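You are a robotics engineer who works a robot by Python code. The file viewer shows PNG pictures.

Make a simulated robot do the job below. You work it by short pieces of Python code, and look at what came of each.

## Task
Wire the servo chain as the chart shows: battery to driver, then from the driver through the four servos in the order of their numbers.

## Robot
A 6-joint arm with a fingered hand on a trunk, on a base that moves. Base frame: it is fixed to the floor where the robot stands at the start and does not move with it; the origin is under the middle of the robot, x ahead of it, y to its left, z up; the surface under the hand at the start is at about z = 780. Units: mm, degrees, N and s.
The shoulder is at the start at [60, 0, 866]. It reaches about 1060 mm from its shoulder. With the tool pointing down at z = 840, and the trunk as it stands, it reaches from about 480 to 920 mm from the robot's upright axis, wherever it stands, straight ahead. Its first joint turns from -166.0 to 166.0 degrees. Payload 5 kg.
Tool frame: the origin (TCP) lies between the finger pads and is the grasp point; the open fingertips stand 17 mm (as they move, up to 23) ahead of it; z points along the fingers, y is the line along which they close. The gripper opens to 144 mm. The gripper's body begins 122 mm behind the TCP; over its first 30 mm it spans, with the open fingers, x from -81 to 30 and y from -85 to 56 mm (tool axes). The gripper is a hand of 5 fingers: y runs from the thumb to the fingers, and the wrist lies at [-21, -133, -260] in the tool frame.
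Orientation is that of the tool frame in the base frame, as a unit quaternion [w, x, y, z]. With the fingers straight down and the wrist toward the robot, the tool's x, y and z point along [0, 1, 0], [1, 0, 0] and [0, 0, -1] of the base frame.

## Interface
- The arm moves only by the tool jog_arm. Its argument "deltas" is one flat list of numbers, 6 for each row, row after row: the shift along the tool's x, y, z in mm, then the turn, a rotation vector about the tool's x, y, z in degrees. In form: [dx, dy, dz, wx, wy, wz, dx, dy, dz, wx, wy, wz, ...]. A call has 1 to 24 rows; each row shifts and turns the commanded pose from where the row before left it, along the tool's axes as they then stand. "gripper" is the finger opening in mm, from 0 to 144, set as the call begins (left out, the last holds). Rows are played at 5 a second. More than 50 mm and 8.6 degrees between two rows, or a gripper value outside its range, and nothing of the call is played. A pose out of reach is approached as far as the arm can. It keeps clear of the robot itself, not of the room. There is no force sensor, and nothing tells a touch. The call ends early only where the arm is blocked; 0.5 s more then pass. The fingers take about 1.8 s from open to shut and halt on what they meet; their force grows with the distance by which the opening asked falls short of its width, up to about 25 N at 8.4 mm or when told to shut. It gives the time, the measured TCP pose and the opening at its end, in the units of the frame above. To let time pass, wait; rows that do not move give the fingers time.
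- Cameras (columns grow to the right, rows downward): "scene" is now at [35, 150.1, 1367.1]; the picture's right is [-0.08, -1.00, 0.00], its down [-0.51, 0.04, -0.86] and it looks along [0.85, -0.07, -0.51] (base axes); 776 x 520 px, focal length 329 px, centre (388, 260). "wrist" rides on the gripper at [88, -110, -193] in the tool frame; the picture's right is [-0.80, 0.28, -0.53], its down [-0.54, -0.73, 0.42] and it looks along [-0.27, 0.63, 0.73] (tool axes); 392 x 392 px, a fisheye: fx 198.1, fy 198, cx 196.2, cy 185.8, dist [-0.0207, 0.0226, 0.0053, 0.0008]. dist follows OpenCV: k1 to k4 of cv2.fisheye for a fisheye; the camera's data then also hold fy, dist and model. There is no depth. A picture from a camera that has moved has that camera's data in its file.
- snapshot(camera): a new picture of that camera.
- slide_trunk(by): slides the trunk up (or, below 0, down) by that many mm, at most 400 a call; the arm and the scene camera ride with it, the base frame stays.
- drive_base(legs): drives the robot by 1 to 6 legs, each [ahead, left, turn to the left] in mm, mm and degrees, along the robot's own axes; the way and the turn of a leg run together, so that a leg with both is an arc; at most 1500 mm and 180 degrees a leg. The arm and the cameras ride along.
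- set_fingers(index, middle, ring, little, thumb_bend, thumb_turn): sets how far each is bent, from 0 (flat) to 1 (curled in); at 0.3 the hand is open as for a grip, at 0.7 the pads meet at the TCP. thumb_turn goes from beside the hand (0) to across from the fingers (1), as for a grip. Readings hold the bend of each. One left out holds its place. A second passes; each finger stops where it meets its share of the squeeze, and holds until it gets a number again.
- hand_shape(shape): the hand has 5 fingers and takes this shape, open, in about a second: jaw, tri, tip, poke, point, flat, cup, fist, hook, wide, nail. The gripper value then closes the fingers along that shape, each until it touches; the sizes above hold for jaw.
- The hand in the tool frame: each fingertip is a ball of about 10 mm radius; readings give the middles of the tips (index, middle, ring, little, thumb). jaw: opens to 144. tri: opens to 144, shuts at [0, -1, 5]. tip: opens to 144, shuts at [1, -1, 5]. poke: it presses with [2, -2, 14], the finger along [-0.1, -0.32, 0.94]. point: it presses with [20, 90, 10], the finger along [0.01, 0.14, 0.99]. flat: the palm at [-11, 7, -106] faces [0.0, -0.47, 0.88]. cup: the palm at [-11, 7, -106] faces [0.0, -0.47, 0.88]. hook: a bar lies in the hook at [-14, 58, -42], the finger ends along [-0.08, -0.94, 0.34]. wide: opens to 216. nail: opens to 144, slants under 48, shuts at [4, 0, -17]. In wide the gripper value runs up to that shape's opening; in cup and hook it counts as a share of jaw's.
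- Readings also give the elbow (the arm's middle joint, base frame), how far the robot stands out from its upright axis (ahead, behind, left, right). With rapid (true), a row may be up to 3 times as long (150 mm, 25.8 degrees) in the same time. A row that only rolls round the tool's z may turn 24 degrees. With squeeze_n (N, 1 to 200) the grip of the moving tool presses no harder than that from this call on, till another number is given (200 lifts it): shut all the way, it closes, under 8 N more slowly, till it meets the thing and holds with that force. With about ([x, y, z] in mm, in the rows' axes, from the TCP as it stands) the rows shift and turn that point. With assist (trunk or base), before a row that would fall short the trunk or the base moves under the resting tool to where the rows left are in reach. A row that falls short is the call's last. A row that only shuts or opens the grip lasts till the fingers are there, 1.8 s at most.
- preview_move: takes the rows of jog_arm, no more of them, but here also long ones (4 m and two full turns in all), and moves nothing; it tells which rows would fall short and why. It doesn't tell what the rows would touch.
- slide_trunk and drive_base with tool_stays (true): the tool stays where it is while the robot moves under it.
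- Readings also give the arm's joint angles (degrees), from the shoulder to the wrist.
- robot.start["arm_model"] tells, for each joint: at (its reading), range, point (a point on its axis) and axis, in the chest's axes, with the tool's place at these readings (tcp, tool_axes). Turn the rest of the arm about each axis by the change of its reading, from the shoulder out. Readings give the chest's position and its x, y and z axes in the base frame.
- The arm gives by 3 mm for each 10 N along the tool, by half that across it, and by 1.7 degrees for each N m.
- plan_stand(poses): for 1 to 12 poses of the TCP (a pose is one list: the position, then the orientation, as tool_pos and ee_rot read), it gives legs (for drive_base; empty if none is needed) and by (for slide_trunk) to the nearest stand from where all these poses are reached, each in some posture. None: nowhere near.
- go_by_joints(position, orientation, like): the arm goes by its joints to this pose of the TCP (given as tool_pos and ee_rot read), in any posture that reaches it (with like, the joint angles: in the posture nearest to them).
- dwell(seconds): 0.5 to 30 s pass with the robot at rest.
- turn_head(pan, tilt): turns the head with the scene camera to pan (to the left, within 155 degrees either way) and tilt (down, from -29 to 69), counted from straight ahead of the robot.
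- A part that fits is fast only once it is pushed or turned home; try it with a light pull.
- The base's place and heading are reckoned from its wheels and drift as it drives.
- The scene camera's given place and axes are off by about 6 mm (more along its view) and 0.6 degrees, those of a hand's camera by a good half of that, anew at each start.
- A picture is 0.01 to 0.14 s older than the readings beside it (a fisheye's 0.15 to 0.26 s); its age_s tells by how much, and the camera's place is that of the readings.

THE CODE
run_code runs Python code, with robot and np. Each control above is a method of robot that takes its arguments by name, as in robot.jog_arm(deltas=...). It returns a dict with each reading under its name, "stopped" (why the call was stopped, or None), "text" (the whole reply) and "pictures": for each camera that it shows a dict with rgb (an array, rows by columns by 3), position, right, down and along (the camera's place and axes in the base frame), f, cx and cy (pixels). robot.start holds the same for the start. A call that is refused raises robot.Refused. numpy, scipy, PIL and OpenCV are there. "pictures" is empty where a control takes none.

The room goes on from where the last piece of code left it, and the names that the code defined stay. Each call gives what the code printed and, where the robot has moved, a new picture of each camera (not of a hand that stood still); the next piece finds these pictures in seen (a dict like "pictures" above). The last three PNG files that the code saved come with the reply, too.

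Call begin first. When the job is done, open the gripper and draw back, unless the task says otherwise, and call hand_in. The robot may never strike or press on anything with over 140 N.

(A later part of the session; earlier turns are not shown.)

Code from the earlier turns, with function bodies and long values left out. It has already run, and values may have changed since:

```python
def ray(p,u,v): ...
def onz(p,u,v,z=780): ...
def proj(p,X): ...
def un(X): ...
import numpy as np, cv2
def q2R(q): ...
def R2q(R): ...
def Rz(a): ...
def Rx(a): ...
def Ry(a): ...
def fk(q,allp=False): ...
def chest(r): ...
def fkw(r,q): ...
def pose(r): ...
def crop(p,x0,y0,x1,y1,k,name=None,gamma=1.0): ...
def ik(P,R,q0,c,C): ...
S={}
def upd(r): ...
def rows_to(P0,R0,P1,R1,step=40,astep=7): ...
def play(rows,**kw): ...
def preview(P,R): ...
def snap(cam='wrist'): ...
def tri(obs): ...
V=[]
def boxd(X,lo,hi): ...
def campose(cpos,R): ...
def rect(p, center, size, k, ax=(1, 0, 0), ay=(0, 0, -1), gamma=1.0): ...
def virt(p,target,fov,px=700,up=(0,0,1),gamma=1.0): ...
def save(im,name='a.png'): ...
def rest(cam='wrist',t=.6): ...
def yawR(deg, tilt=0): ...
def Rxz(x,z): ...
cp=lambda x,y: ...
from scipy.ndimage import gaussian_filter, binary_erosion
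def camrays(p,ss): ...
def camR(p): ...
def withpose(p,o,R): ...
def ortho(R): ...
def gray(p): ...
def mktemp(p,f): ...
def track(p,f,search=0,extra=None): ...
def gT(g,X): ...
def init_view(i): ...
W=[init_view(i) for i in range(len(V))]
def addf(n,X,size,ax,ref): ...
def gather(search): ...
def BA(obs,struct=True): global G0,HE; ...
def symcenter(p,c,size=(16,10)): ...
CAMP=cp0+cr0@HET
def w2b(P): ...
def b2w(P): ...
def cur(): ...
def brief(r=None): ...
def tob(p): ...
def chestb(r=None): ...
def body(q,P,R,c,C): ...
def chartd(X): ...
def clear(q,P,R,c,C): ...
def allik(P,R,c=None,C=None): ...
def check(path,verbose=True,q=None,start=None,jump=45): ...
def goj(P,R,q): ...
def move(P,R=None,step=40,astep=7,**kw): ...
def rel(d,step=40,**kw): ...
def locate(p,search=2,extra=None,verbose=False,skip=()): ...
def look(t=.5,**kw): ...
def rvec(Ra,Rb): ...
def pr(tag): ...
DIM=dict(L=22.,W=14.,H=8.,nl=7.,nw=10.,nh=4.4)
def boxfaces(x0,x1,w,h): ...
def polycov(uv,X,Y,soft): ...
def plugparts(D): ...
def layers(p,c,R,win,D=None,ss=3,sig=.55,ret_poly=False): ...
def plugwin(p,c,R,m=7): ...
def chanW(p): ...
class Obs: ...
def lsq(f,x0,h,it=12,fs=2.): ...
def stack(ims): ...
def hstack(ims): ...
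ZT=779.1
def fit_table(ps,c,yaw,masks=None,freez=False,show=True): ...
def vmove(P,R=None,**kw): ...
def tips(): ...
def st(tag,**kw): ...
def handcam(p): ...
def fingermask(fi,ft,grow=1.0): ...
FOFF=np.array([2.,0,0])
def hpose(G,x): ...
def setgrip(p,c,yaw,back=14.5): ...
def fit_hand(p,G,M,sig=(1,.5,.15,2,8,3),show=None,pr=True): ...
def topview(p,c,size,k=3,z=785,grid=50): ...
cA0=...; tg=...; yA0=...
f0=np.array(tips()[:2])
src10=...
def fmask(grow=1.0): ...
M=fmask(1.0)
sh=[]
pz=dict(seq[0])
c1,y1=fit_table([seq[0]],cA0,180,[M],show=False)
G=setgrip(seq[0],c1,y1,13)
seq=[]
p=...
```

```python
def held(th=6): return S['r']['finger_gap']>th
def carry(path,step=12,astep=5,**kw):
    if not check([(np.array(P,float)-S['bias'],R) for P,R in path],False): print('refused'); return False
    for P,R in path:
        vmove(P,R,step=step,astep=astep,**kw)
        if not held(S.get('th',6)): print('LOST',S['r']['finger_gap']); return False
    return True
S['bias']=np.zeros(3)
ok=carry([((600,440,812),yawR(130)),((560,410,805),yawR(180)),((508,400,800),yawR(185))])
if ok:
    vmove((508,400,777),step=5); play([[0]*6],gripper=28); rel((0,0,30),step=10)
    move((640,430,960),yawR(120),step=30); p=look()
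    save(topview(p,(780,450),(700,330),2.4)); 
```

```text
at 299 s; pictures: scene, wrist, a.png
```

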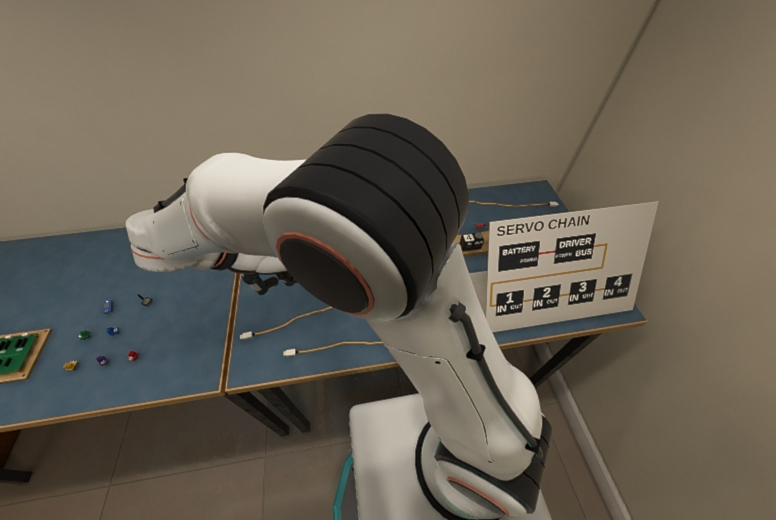

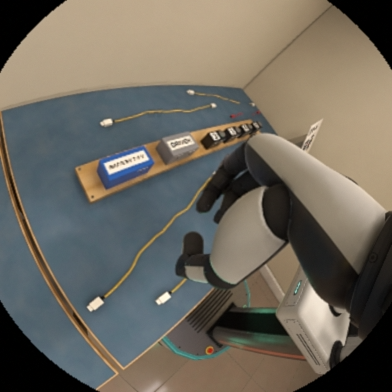

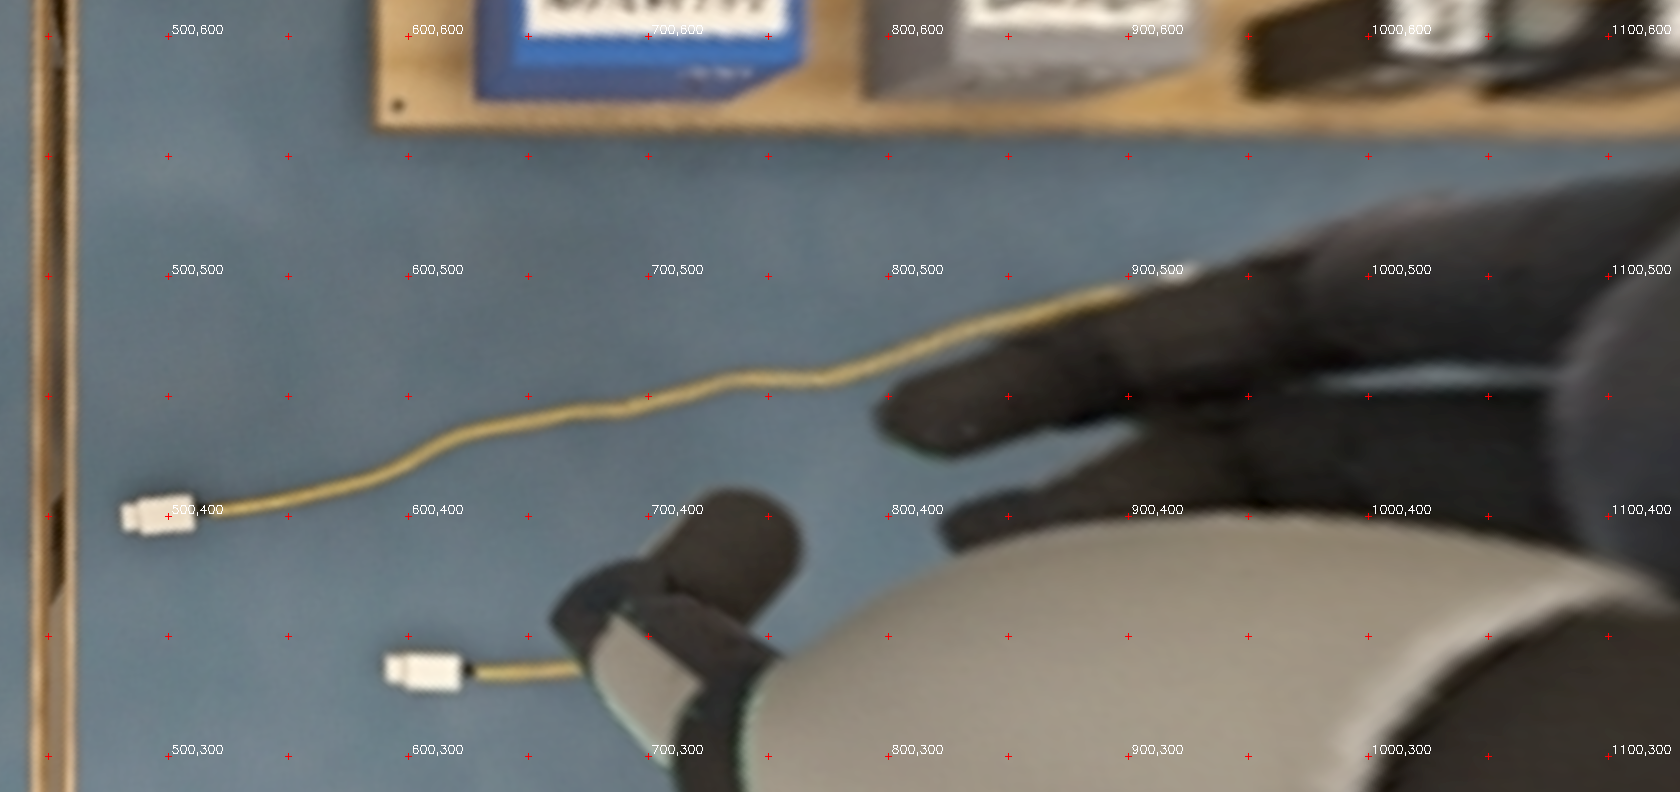

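```python
src11='''
def _model(s,c,R,D=None):
    Ls=layers(s.p,c,R,s.win,D or s.D,sig=s.sig); base=s.bg*(1-Ls.sum(0))
    uv=proj(s.p,[c,c+R[:,0]*10,c+R[:,1]*10]); Mi=np.linalg.inv((uv[1:]-uv[0]).T)
    w=s.win; X,Y=np.meshgrid(np.arange(w[0],w[2])+.5-uv[0,0],np.arange(w[1],w[3])+.5-uv[0,1])
    a=Mi[0,0]*X+Mi[0,1]*Y; b=Mi[1,0]*X+Mi[1,1]*Y
    body_=Ls[:6].sum(0); nose=Ls[6:].sum(0)
    def cen(L,v): return v-(L*v).sum()/max(L.sum(),1e-6)
    ab,bb,an,bn=cen(body_,a),cen(body_,b),cen(nose,a),cen(nose,b)
    E=np.array([body_*ab,body_*bb,body_*ab**2,body_*ab*bb,nose*an*2,nose*bn])
    Lx=np.concatenate([Ls,E]); A_=Lx[:,s.m].T; y=(s.I-base)[s.m]; tot=Ls.sum(0)[s.m]
    m0=(tot@y)/max(1e-6,tot@tot)
    T=np.c_[np.eye(6),-np.eye(6),np.zeros((6,6))]*.7
    co=np.linalg.lstsq(np.r_[A_,.2*np.eye(18),T],np.r_[y,.2*m0*np.ones(12),np.zeros(12)],rcond=None)[0]
    s.co=co; return base+np.tensordot(co,Lx,1)
def _setbg(s,c,R,grow=1):
    a=layers(s.p,c,R,s.win,s.D).sum(0); ins=cv2.dilate((a>.1).astype(np.uint8),np.ones((3,3)),iterations=grow)>0
    rgb=s.p['rgb'][s.win[1]:s.win[3],s.win[0]:s.win[2]].astype(float)
    wt=(~ins&s.ok).astype(float)*np.where(rgb[...,0]>rgb[...,2]*1.05,.05,1)
    s.bg=(gaussian_filter(s.I*wt,1.3)+1e-3*gaussian_filter(s.I*wt,5))/(gaussian_filter(wt,1.3)+1e-3*gaussian_filter(wt,5)+1e-12)
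    s.m=s.ok&(cv2.dilate(ins.astype(np.uint8),np.ones((3,3)),iterations=2)>0)
    s.con=max(20,np.percentile(s.I[(a>.5)&s.ok],70)-np.median(s.bg)) if ((a>.5)&s.ok).any() else 100
Obs.model=_model; Obs.setbg=_setbg
def fit_hand(p,G,M,sig=(.5,.4,.15,1.5,4,1.5),show=None,pr=True,reset=False):
    pc=handcam(p); x=G['x'].copy()*(not reset); sig=np.array(sig,float)
    for it in range(2):
        o=Obs(pc,*hpose(G,x),M); sc=3+o.con*.06
        x,r_,cov=lsq(lambda x:np.r_[o.res(*hpose(G,x))/sc,x/sig],x,[.15]*3+[.8]*3)
    G['x']=x; c,R=hpose(G,x); G['tip']=c+R[:,0]*7
    if show is not None: show.append(o.show(c,R,10))
    if pr: print('  hand',x.round(2),'tip',G['tip'].round(2),'px',proj(pc,G['tip'])[0].round(2),'rms',(r_[:-6].std()*sc).round(1),'con',round(o.con))
    return c,R
'''
exec(src11)
M=cv2.dilate(M.astype(np.uint8),np.ones((3,3)))>0
sh=[]
for p in [pz]+seq: fit_hand(p,G,M,show=sh,reset=True)
save(stack([sh[0],sh[1],sh[4],sh[5]]))
```

```text
hand [-0.07  0.13  0.04 -2.24  0.92 -0.34] tip [26.56 -1.06 -7.91] px [180.03 214.85] rms 4.1 con 134
  hand [ 0.4   0.87 -0.03 -1.54 -1.36 -0.67] tip [27.18 -1.75 -8.63] px [179.67 214.87] rms 4.2 con 107
  hand [ 0.45  0.8  -0.01 -1.3  -1.47 -0.26] tip [27.25 -1.84 -8.68] px [179.62 214.89] rms 4.5 con 110
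  hand [ 0.38  0.81  0.01 -2.12 -1.76  0.14] tip [27.19 -1.94 -8.81] px [179.68 214.95] rms 4.8 con 108
  hand [ 0.72  0.52 -0.09  3.08 -7.08  3.3 ] tip [ 27.71  -3.05 -10.62] px [179.72 215.03] rms 3.3 con 48
  hand [ 0.71  0.92 -0.07  5.07 -6.71  1.71] tip [ 27.72  -2.99 -10.51] px [179.69 215.01] rms 3.5 con 33
at 299 s; pictures: a.png
```

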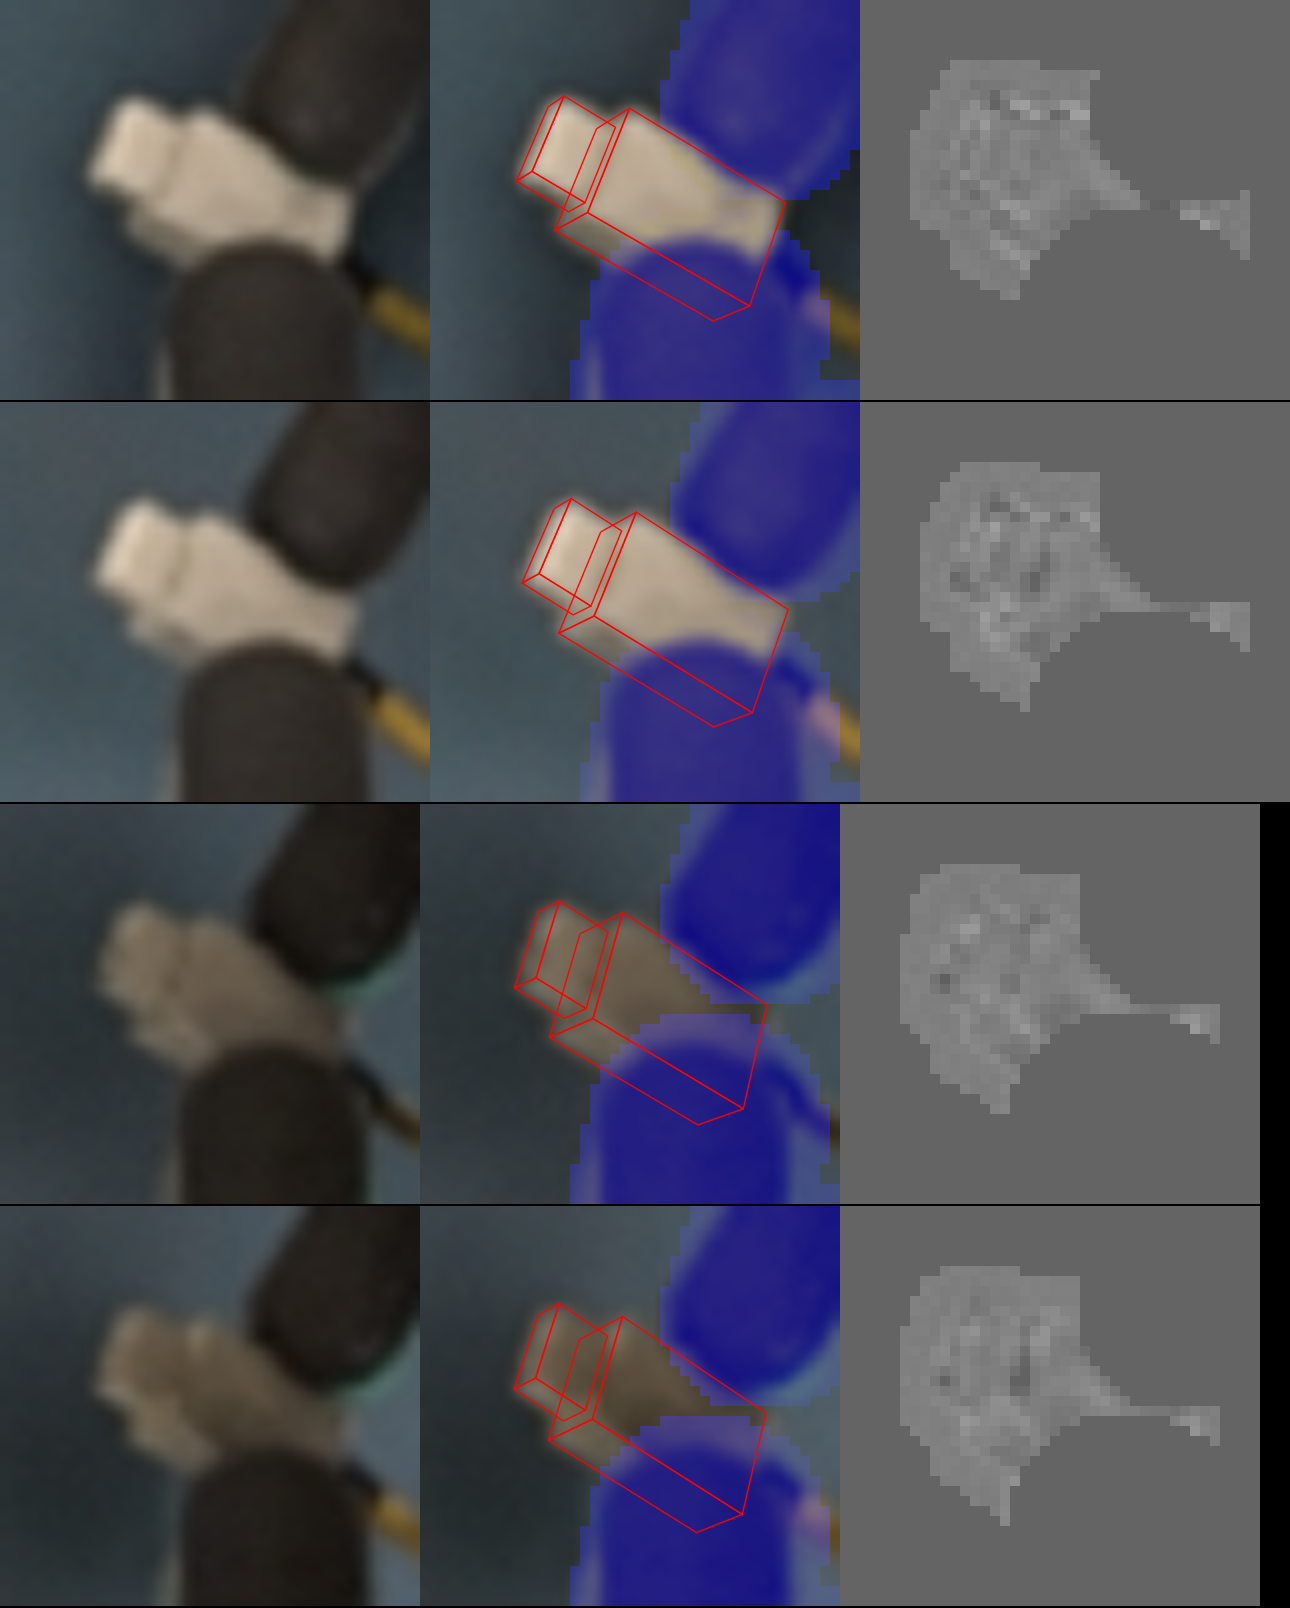

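```python
pR=W[28]
save(topview(pR,(1330,720),(480,260),3.5))
path=[((850,560,980),yawR(150)),((1000,700,980),yawR(180)),((1235,690,900),yawR(180)),((1235,690,830),yawR(180)),((1235,690,797),yawR(180)),((1240,710,775),yawR(180))]
check(path)
```

```text
[850. 560. 980.] q [-18.   7. 121. -60.  42.  74.] err 0.0 jump 8
  [1000.  700.  980.] q [  9.  24.  98.   8.  26. -27.] err 0.0 jump 28
  [1235.  690.  900.] q [ 32.  40.  84.  32.  33. -71.] err 0.0 jump 10
  [1235.  690.  830.] q [ 32.  47.  84.  42.  28. -80.] err 0.0 jump 11
  [1235.  690.  797.] q [ 32.  50.  84.  48.  26. -85.] err 0.0 jump 6
  [1240.  710.  775.] q [ 31.  55.  78.  46.  26. -83.] err 0.0 jump 6
  {'table': (23, 'knuckles'), 'board': (12, 'palm'), 'wall': (71, 'knuckles'), 'rwall': (235, 'palm'), 'chart': (30, 'fore')} True
at 299 s; pictures: a.png
```

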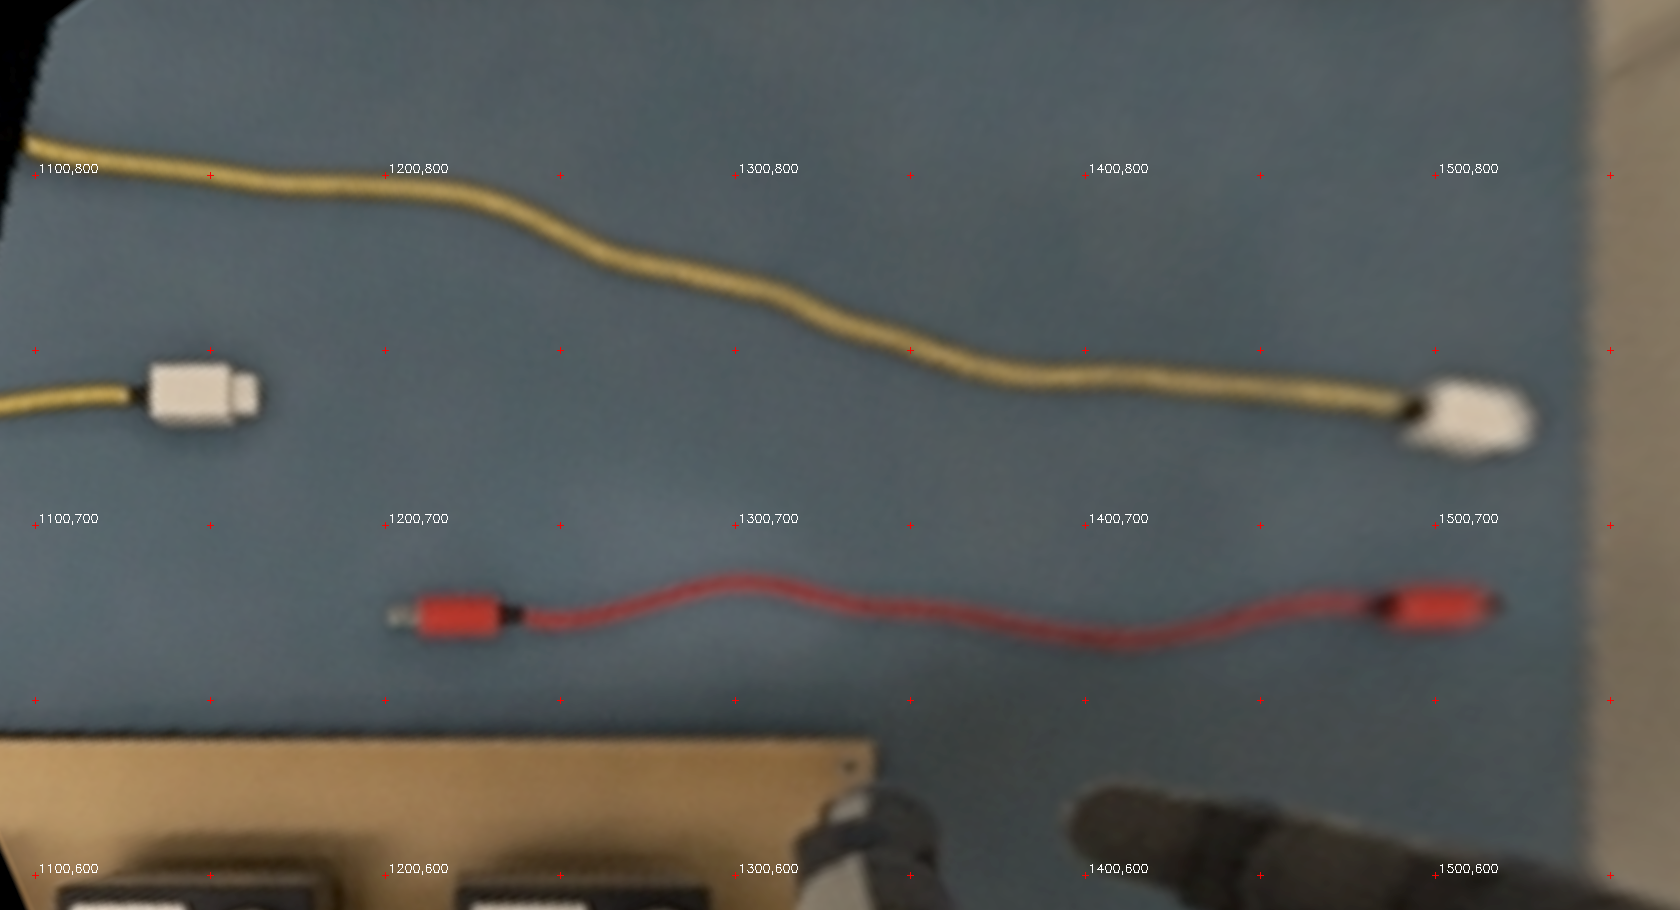

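```python
upd(robot.hand_shape(shape='tip')); play([[0]*6],gripper=26,squeeze_n=200)
seq=[]
for P,R in path[:2]: move(P,R,step=35)
move((1290,720,900),yawR(180),step=25); st('a')
move((1290,740,815),yawR(180),step=20); st('b')
move((1226,680,825),yawR(180),step=15); st('c'); brief()
save(hstack([virt(p,(1215,673.5,784),50,600,gamma=.7) for p in seq]))
```

```text
a [1290.12  720.69  901.54] [ 0.12 -0.03  0.14] ([0.7, 21.5, 5.9], [0.0, -23.6, 3.9], 24.2)
b [1289.82  741.31  814.92] [0.13 0.11 0.12] ([0.7, 21.5, 5.9], [0.0, -23.6, 3.9], 24.2)
c [1225.26  682.65  825.42] [-0.08  0.03  0.15] ([0.7, 21.5, 5.9], [0.0, -23.6, 3.9], 24.2)
t 314.9 P [1222.6  680.9  824.9] q [31.0, 45.1, 0.0, 87.9, 46.8, 26.0, -83.0] gap 24.2 stop None
at 315 s; pictures: scene, wrist, a.png
```

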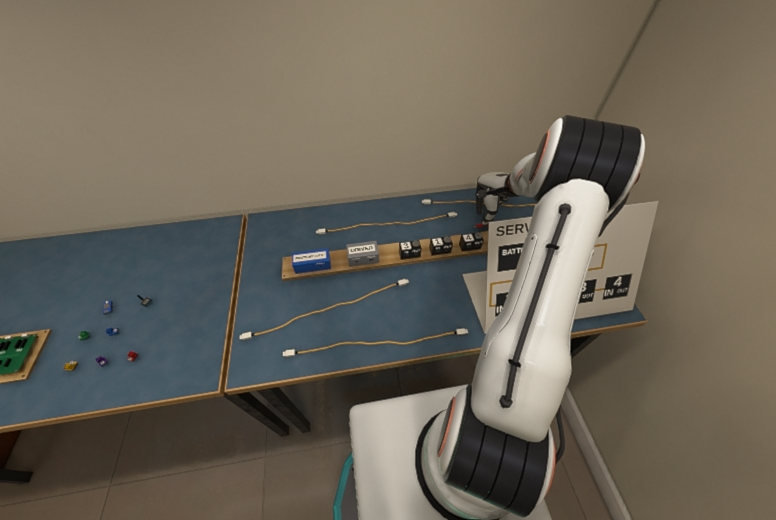

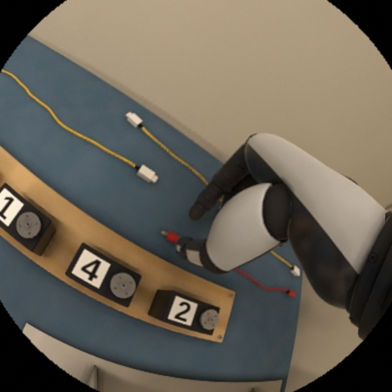

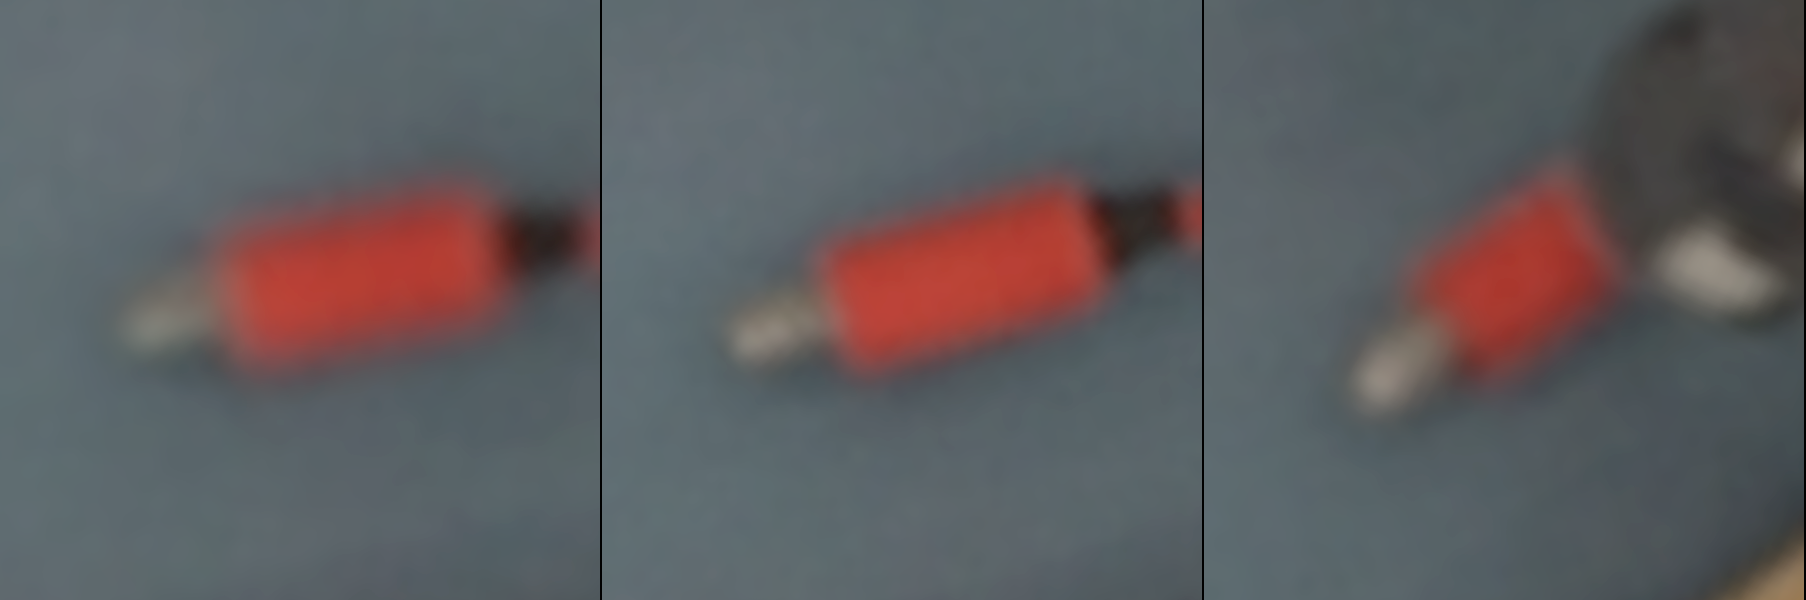

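```python
src12='''
RED=dict(red=1,L=22.,W=11.,nl=9.5,nw=5.5)
_layers_box=layers
def layers(p,c,R,win,D=None,ss=3,sig=.55,ret_poly=False):
    D=D or DIM
    if 'red' not in D: return _layers_box(p,c,R,win,D,ss,sig,ret_poly)
    x0,y0,x1,y1=win
    X,Y=np.meshgrid(x0+(np.arange((x1-x0)*ss)+.5)/ss,y0+(np.arange((y1-y0)*ss)+.5)/ss)
    o=R.T@(p['position']-c); an=np.arctan2(o[2],o[1])+np.arange(16)*np.pi/8
    def circ(x,d): return proj(p,c+np.c_[np.full(16,x),d/2*np.cos(an),d/2*np.sin(an)]@R.T)
    def hull(a,b):
        u=np.r_[a,b]; return u[cv2.convexHull(u.astype(np.float32),returnPoints=False)[:,0]]
    hb=hull(circ(-D['L'],D['W']),circ(0,D['W'])); cap=circ(0,D['W']); hn=hull(circ(0,D['nw']),circ(D['nl'],D['nw']))
    if ret_poly: return [hb,cap,hn]
    out=np.zeros((12,)+X.shape); b=polycov(hb,X,Y,1./ss); n=polycov(hn,X,Y,1./ss)
    if o[0]>0:
        k=polycov(cap,X,Y,1./ss); out[0]=np.clip(b-k,0,1)*(1-n); out[4]=k*(1-n); out[6]=n
    else: out[0]=b; out[6]=n*(1-b)
    out=gaussian_filter(out,(0,(sig+.1)*ss,(sig+.1)*ss),mode='nearest')
    return out.reshape(12,y1-y0,ss,x1-x0,ss).mean((2,4))
def nosel(D): return (D or DIM)['nl']
def fit_table(ps,c,yaw,masks=None,freez=False,show=True,D=None):
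    c=np.array(c,float); masks=masks or [None]*len(ps)
    O=[Obs(p,c,Rz(yaw),m,D) for p,m in zip(ps,masks)]; x=np.r_[c,yaw]; z0=c[2]
    for it in range(3):
        x,r_,cov=lsq(lambda x:np.r_[np.concatenate([o.res(x[:3],Rz(x[3])) for o in O])/10,(x[2]-z0)/(3 if freez else .01)],x,[.15]*3+[.7])
        O=[Obs(p,x[:3],Rz(x[3]),m,D) for p,m in zip(ps,masks)]
    if show is True: save(stack([o.show(x[:3],Rz(x[3]),10) for o in O]),'f.png')
    elif show is not False: show.extend([o.show(x[:3],Rz(x[3]),10) for o in O])
    print('fit',x.round(2),'rms',(r_.std()*10).round(1))
    return x[:3],x[3]
def setgrip(p,c,yaw,back=14,D=None):
    G=dict(c=p['Rv'].T@(c-p['Pv']),R=p['Rv'].T@Rz(yaw),D=D or DIM)
    G['K']=G['c']+G['R']@np.array([-back,0,4 if 'red' not in G['D'] else 2]); G['x']=np.zeros(6); return G
def fit_hand(p,G,M,sig=(.5,.4,.15,1.5,4,1.5),show=None,pr=True,reset=False):
    pc=handcam(p); x=G['x'].copy()*(not reset); sig=np.array(sig,float)
    for it in range(2):
        o=Obs(pc,*hpose(G,x),M,G['D']); sc=3+o.con*.06
        x,r_,cov=lsq(lambda x:np.r_[o.res(*hpose(G,x))/sc,x/sig],x,[.15]*3+[.8]*3)
    G['x']=x; c,R=hpose(G,x); G['tip']=c+R[:,0]*G['D']['nl']; G['px']=proj(pc,G['tip'])[0]; G['pxs']=proj(pc,c)[0]
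    if show is not None: show.append(o.show(c,R,10))
    if pr: print('  hand',x.round(2),'tip',G['tip'].round(2),'px',G['px'].round(2),G['pxs'].round(2),'rms',(r_[:-6].std()*sc).round(1),'con',round(o.con))
    return c,R
'''
exec(src12)
ps_=[seq[0],seq[1],W[28],W[27],W[26]]
x=np.array([1210,673.5,784.6,180,22,11,9.5,5.5]); keys=['L','W','nl','nw']
mk=lambda x:dict(red=1,**dict(zip(keys,x[4:])))
for it in range(3):
    O=[Obs(p,x[:3],Rz(x[3]),None,mk(x)) for p in ps_]
    x,r_,cov=lsq(lambda x:np.concatenate([o.res(x[:3],Rz(x[3]),mk(x)) for o in O])/10,x,[.1]*3+[.5]+[.1]*4)
    print(x.round(2),r_.std()*10)
save(stack([o.show(x[:3],Rz(x[3]),10) for o in O]))
```

```text
[1209.52  673.85  784.86  180.61   21.85    9.65    8.57    4.  ] 4.555101792564019
[1209.5   673.82  784.97  180.59   21.86    9.68    8.56    4.1 ] 4.639612261743519
[1209.5   673.82  784.97  180.59   21.86    9.68    8.56    4.08] 4.633817636349827
at 315 s; pictures: a.png
```

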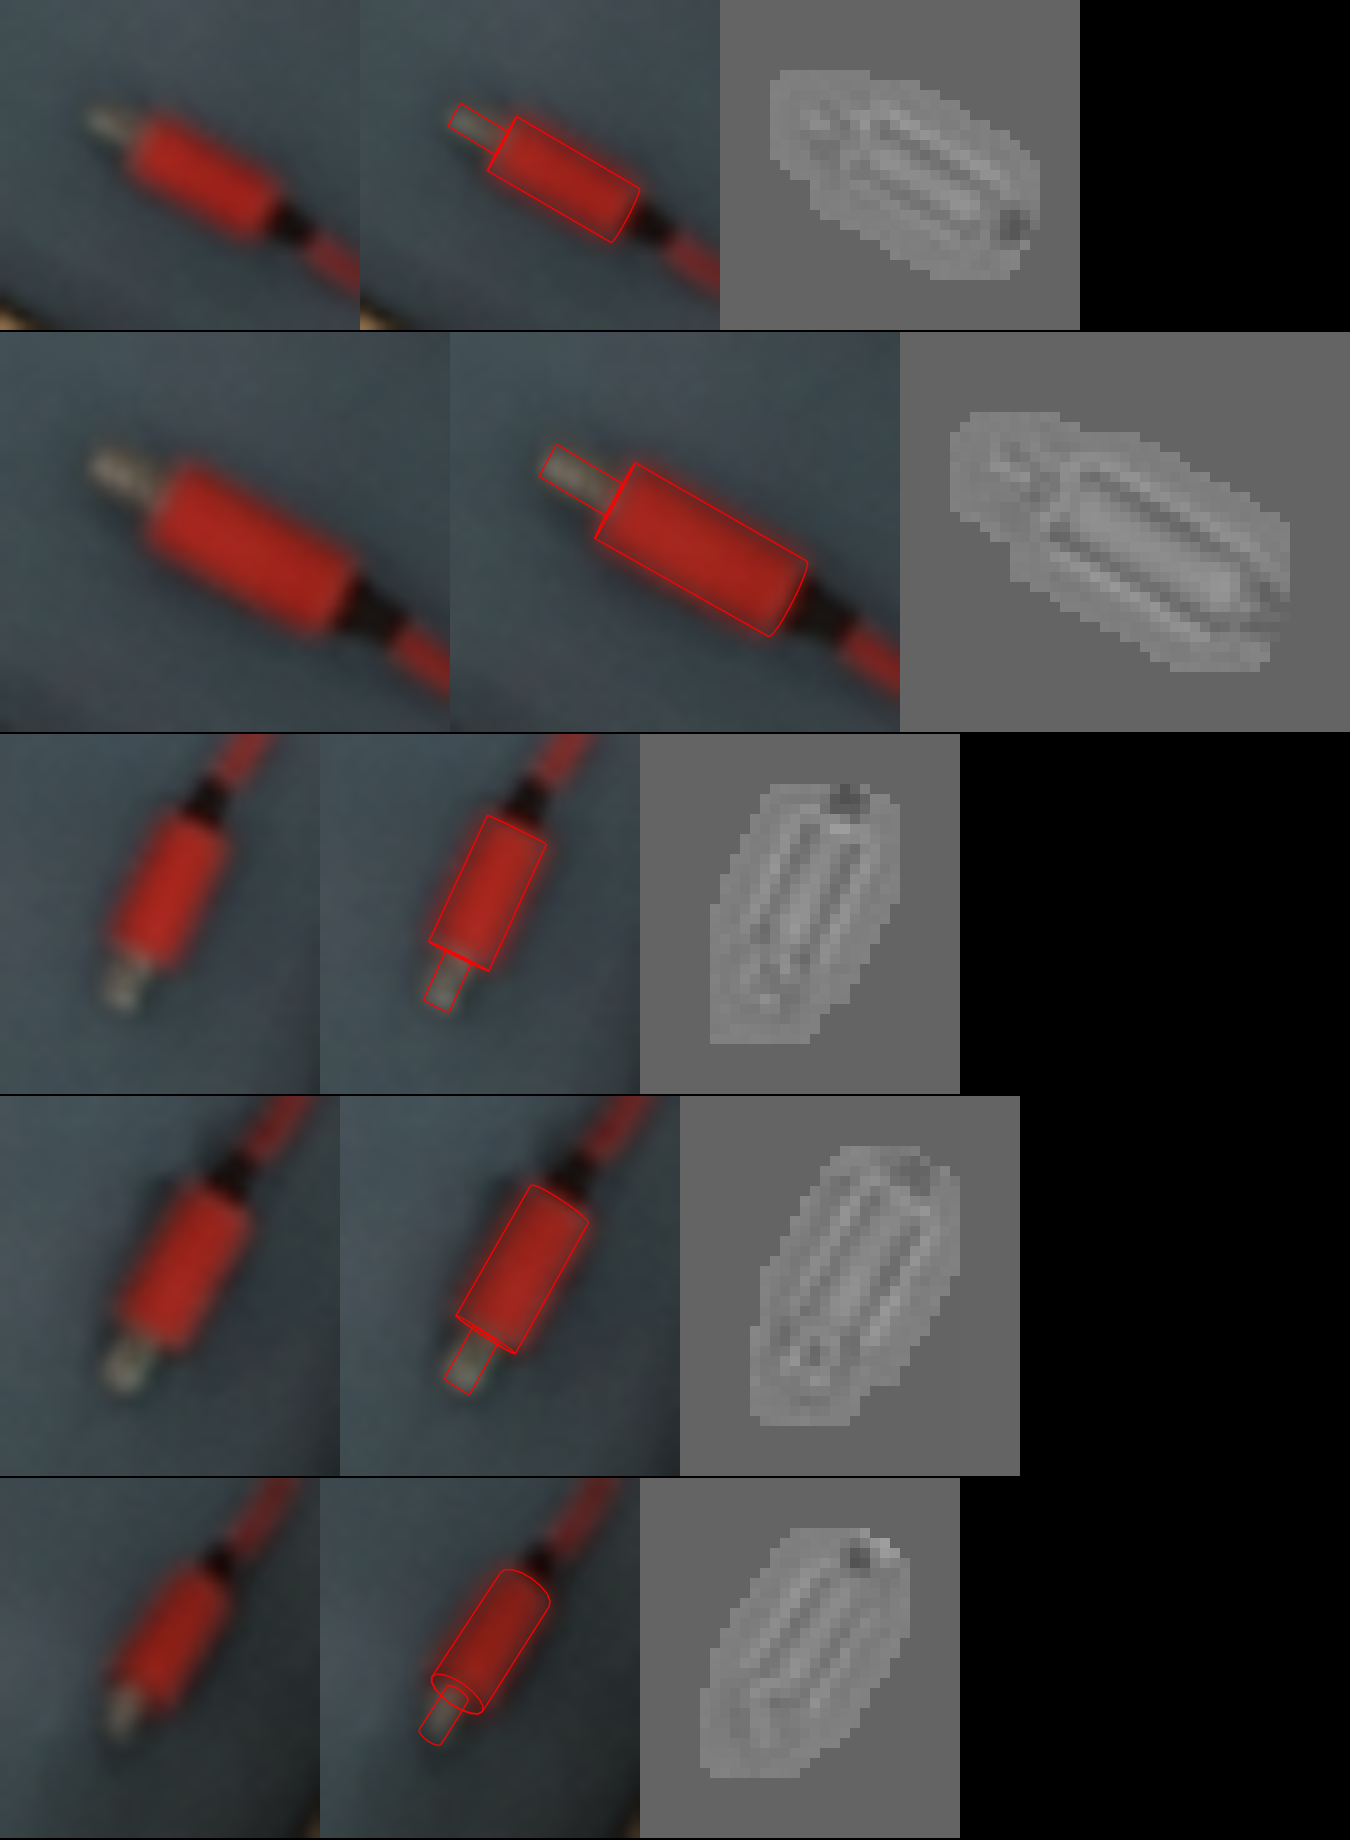

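```python
RED.update(W=10.,nl=8.8,nw=4.5)
p=seq[-1]; S['bias']=p['Pv']-S['cmd'][0]; seq=[]
tg=np.array([1224.5,674.5,806]); R=yawR(180)
vmove(tg,R,step=8,gripper=22); p=st('pre'); S['bias']=p['Pv']-S['cmd'][0]
tg[2]=799.3; vmove(tg,step=3); st('down')
play([[0]*6],gripper=0,squeeze_n=4); st('shut')
if held(4):
    vmove((1222,690,800.5),step=4); st('mid')
    if held(4): vmove((1215,714,800.5),step=4); st('end')
save(hstack([crop(p,155,190,225,270,5,gamma=.7) for p in seq]))
```

```text
pre [1224.45  673.88  806.41] [0.06 0.1  0.16] ([0.7, 21.0, 5.7], [0.1, -22.1, 4.4], 21.8)
down [1225.22  675.43  799.25] [0.08 0.05 0.12] ([0.7, 21.0, 5.7], [0.1, -22.1, 4.4], 21.8)
shut [1225.39  675.5   799.93] [ 0.01 -0.03  0.08] ([2.3, 7.8, 5.2], [0.4, -12.6, 3.7], 0.3)
at 320 s; pictures: scene, wrist, a.png
```

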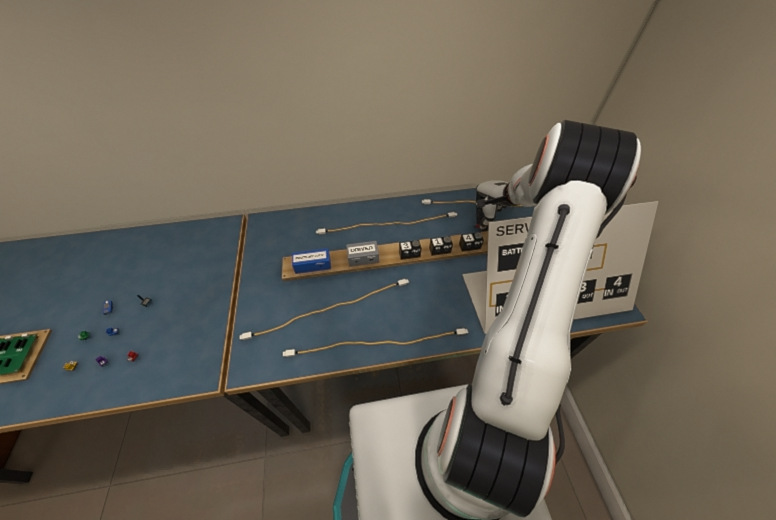

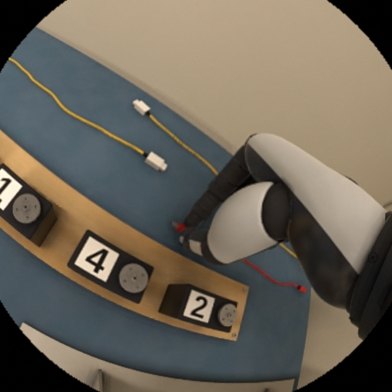

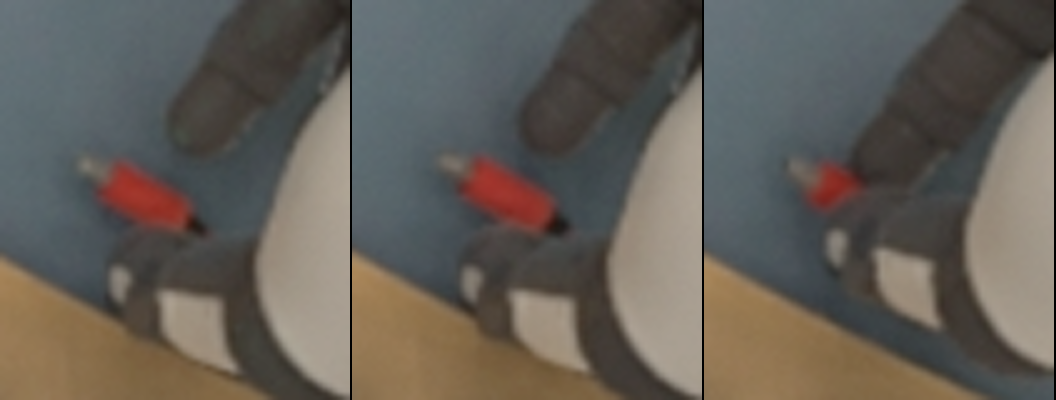

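```python
seq=[]
vmove((1224.5,674.5,798.8),step=3,gripper=7); st('loose')
vmove((1222,690,798.8),step=3); st('mid')
vmove((1216,715,798.8),step=3); st('end')
play([[0]*6],gripper=24); rel((0,0,25),step=8); st('up')
save(hstack([crop(p,145,180,225,270,5,gamma=.7) for p in seq]))
```

```text
loose [1225.64  674.21  799.08] [0.08 0.04 0.14] ([2.2, 11.7, 5.8], [0.2, -15.7, 4.3], 4.3)
mid [1221.97  688.89  799.  ] [-0.01 -0.02  0.13] ([2.2, 11.7, 5.8], [0.3, -13.7, 4.1], 5.2)
end [1217.9   715.59  801.15] [-0.01 -0.14  0.13] ([2.4, 11.0, 5.4], [0.2, -14.8, 3.8], 5.4)
up [1216.38  715.39  824.43] [0.1  0.07 0.12] ([-0.3, 21.9, 6.4], [0.6, -24.0, 5.2], 23.4)
at 330 s; pictures: scene, wrist, a.png
```

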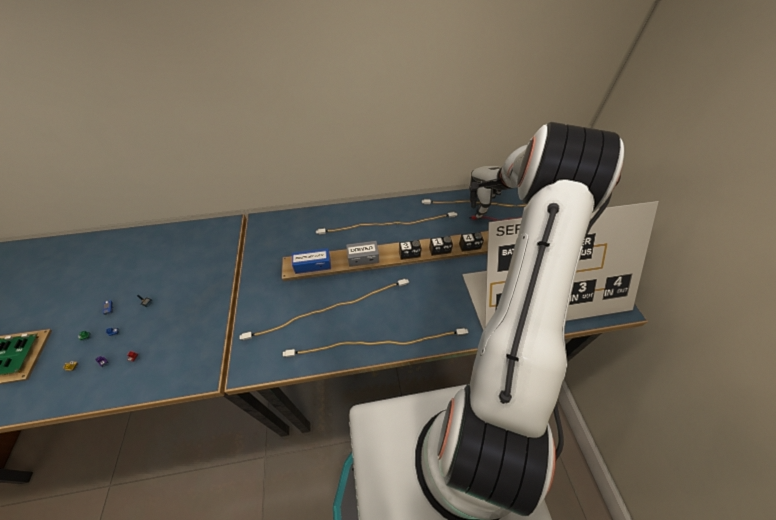

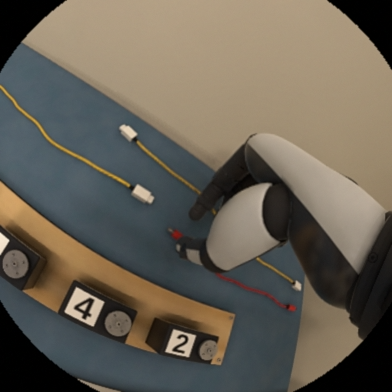

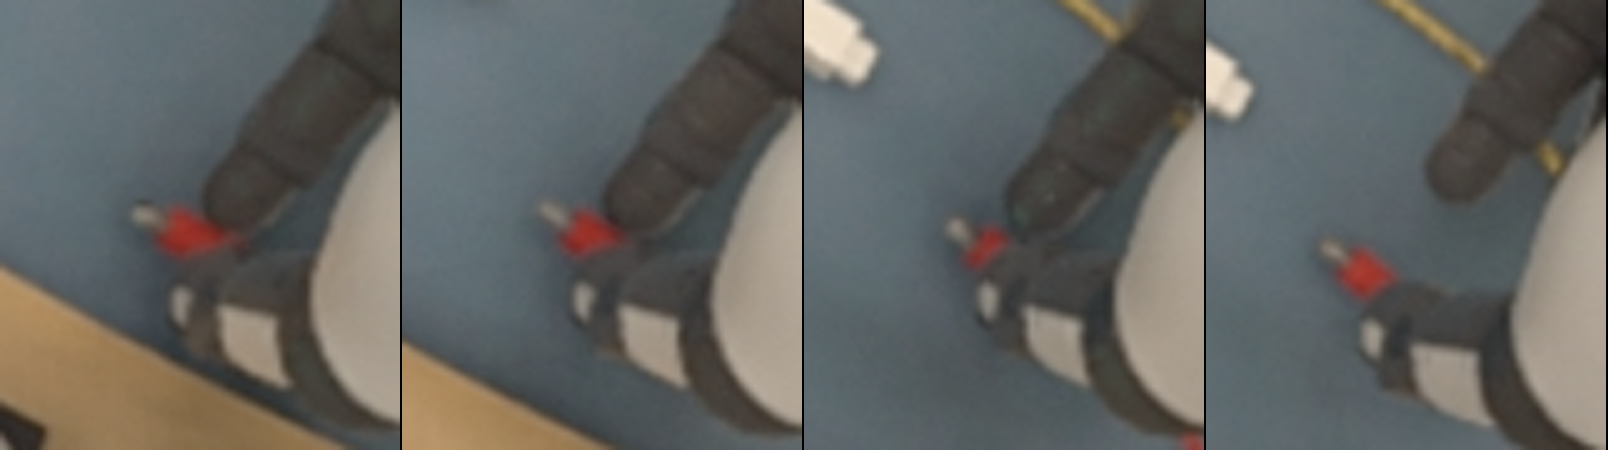

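```python
src13='''
PIN=np.array([5.8,-1.0,0])
def findplug(p,c,yaw,D,dxy=9,dyaw=(-20,-10,0,10,20),mask=None):
    # coarse search on the table plane, then the fine fit
    k=2; n=int(70*k); z=c[2]+(2 if 'red' not in D else 0)
    q=dict(p); q['rgb']=chanW(p).astype(np.float32)
    im=rect(q,(c[0],c[1],z),(70+2*dxy,70+2*dxy),k,ay=(0,-1,0)); best=(-2,)
    X,Y=np.meshgrid((np.arange(n)+.5)/k-35,35-(np.arange(n)+.5)/k)
    for dy in dyaw:
        a=np.radians(yaw+dy); x=X*np.cos(a)+Y*np.sin(a); y=-X*np.sin(a)+Y*np.cos(a)
        T=((x>-22)&(x<0)&(abs(y)<D['W']/2))*1.+((x>=0)&(x<D['nl'])&(abs(y)<D['nw']/2))*(.4 if 'red' in D else 1)
        m=((x>-25)&(x<15)&(abs(y)<13)).astype(np.float32)
        cc=np.nan_to_num(cv2.matchTemplate(im,gaussian_filter(T,1.5).astype(np.float32),cv2.TM_CCOEFF_NORMED,mask=m))
        _,mx,_,loc=cv2.minMaxLoc(cc)
        if mx>best[0]: best=(mx,c[0]+loc[0]/k-dxy,c[1]-loc[1]/k+dxy,yaw+dy)
    print('coarse',np.round(best,2))
    return fit_table([p],(best[1],best[2],c[2]),best[3],[mask],D=D,show=SH)
def approach(c,yaw,D,back=14,gap=None,roll=0,tilt=0,zc=775.3):
    R=yawR(yaw,tilt)@Rx(roll)
    pin=c+Rz(yaw)@np.array([-back,0,0]); pin[2]=ZT
    tg=pin-R@np.array([PIN[0],PIN[1],zc-ZT])
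    return tg,R
def pick(c,yaw,D,back=14,press=1.2,sq=5,roll=0,tilt=0,gap=None,lift=True):
    global G,seq
    gap=gap or (D['W']+11)
    tg,R=approach(c,yaw,D,back,roll=roll,tilt=tilt)
    if not check([(tg+[0,0,25],R),(tg,R)],False): return None
    vmove(tg+[0,0,25],R,step=15,gripper=gap); vmove(tg+[0,0,9],R,step=6)
    p=st('pre'); S['bias']=p['Pv']-S['cmd'][0]
    c,yaw=fit_table([p],c,yaw,[fmask(2)],D=D,show=SH)
    tg,R=approach(c,yaw,D,back,roll=roll,tilt=tilt)
    vmove(tg+[0,0,3],R,step=4); vmove(tg-[0,0,press],R,step=2); p=st('down')
    c,yaw=fit_table([p],c,yaw,[fmask(2)],D=D,show=False)
    play([[0]*6],gripper=0,squeeze_n=sq); p=st('shut')
    c,yaw=fit_table([p],c,yaw,[fmask(1.5)],D=D,show=SH)
    G=setgrip(p,c,yaw,back,D); G['p0']=p; G['M']=fmask(1.8); print('grip',G['c'].round(2),'yaw in hand',round(np.degrees(np.arctan2(G['R'][1,0],G['R'][0,0])),1))
    fit_hand(p,G,G['M'])
    if lift:
        for dz in (4,14):
            rel((0,0,dz),step=6); p=st('up')
            if not held(S['th']): print('LOST'); return False
            fit_hand(p,G,G['M'],show=SH if dz==14 else None)
    return True
'''
exec(src13)
seq=[]; SH=[]
vmove((1250,730,830),step=15); upd(robot.hand_shape(shape='nail')); play([[0]*6],gripper=22,squeeze_n=200)
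p=st('view'); c,yaw=findplug(p,np.array([1207,710,785.]),172,RED)
save(stack(SH))
```

```text
view [1250.72  728.98  830.89] [-0.    0.08  0.1 ] ([4.7, 20.7, -16.3], [2.7, -21.9, -18.3], 22.4)
coarse [9.4000e-01 1.2065e+03 7.1350e+02 1.7200e+02]
fit [1206.67  714.02  785.    168.8 ] rms 4.7
at 336 s; pictures: scene, wrist, a.png
```

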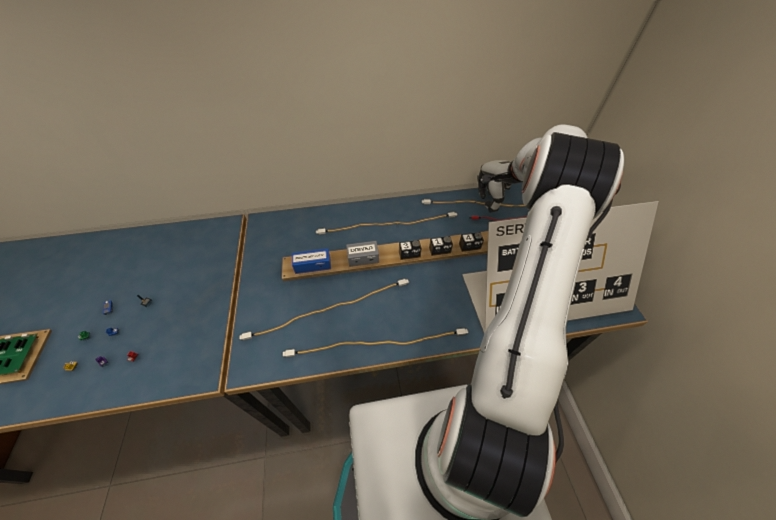

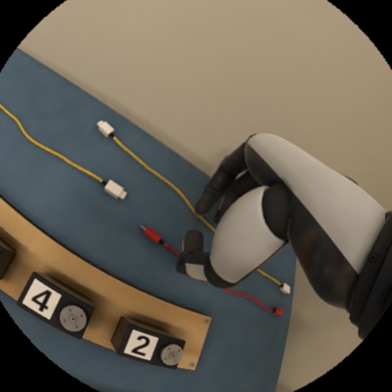

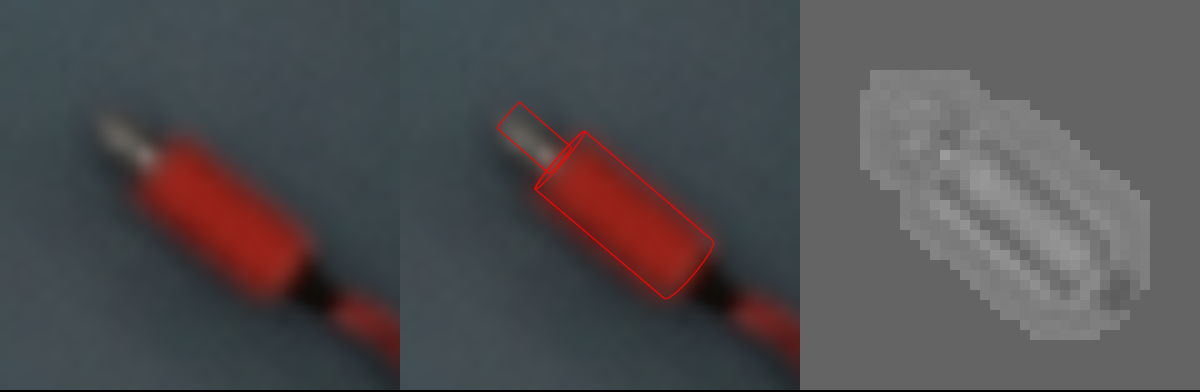

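```python
src11=src11.replace("E=np.array([body_*ab,body_*bb,body_*ab**2,body_*ab*bb,nose*an*2,nose*bn])","E=np.array([body_*ab,body_*bb,body_*ab**2,body_*ab*bb,nose*an*2,nose*bn]) if 'red' not in (D or s.D or {}) else np.array([body_*ab,body_*bb**2*6,body_*ab**2,body_*bb*.05,nose*an*2,nose*an**2*4])")
exec(src11); exec(src12.replace("_layers_box=layers","").replace("RED=dict(red=1,L=22.,W=11.,nl=9.5,nw=5.5)",""))
S['bias']=p['Pv']-S['cmd'][0]; S['th']=3; SH=[]; seq=[]
c,yaw=fit_table([p],c,yaw,D=RED,show=False)
ok=pick(c,yaw,RED,back=15,roll=0); print(ok)
save(stack(SH)); save(hstack([crop(p,165,190,225,270,6,gamma=.7) for p in seq]),'b.png')
```

```text
fit [1206.41  713.32  785.    171.07] rms 4.3
pre [1226.65  711.79  783.72] [-0.04  0.05  0.16] ([4.7, 20.7, -16.3], [2.7, -21.9, -18.3], 22.4)
fit [1206.58  713.6   785.    171.73] rms 3.2
down [1227.82  711.8   774.94] [ 0.02  0.07 -0.05] ([4.7, 20.7, -16.3], [2.7, -21.9, -18.3], 22.6)
fit [1206.59  713.34  785.    173.04] rms 3.9
shut [1227.14  711.75  774.47] [-0.05  0.07 -0.03] ([5.8, 11.6, -16.4], [2.7, -13.8, -17.6], 6.3)
fit [1206.    713.7   785.    174.35] rms 4.4
grip [ 21.21  -1.14 -10.51] yaw in hand -2.6
  hand [-0.28 -0.09  0.02 -0.36  2.37 -0.83] tip [29.63 -1.07 -9.54] px [178.43 212.99] [185.18 216.69] rms 4.4 con 42
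up [1227.56  711.47  777.59] [-0.08  0.08 -0.04] ([5.8, 11.6, -16.4], [2.7, -13.8, -17.6], 5.9)
  hand [-0.05  0.1   0.02  0.    0.6   0.38] tip [ 29.92  -1.8  -10.27] px [178.3  213.19] [185.01 216.84] rms 3.9 con 46
up [1227.62  711.79  791.24] [-0.04  0.07 -0.  ] ([5.8, 11.6, -16.4], [2.7, -13.8, -17.6], 5.5)
  hand [ 0.17  0.46 -0.03  0.11 -1.36  1.42] tip [ 30.16  -2.61 -11.03] px [178.19 213.45] [184.84 217.08] rms 3.4 con 38
True
at 346 s; pictures: scene, wrist, a.png, b.png
```

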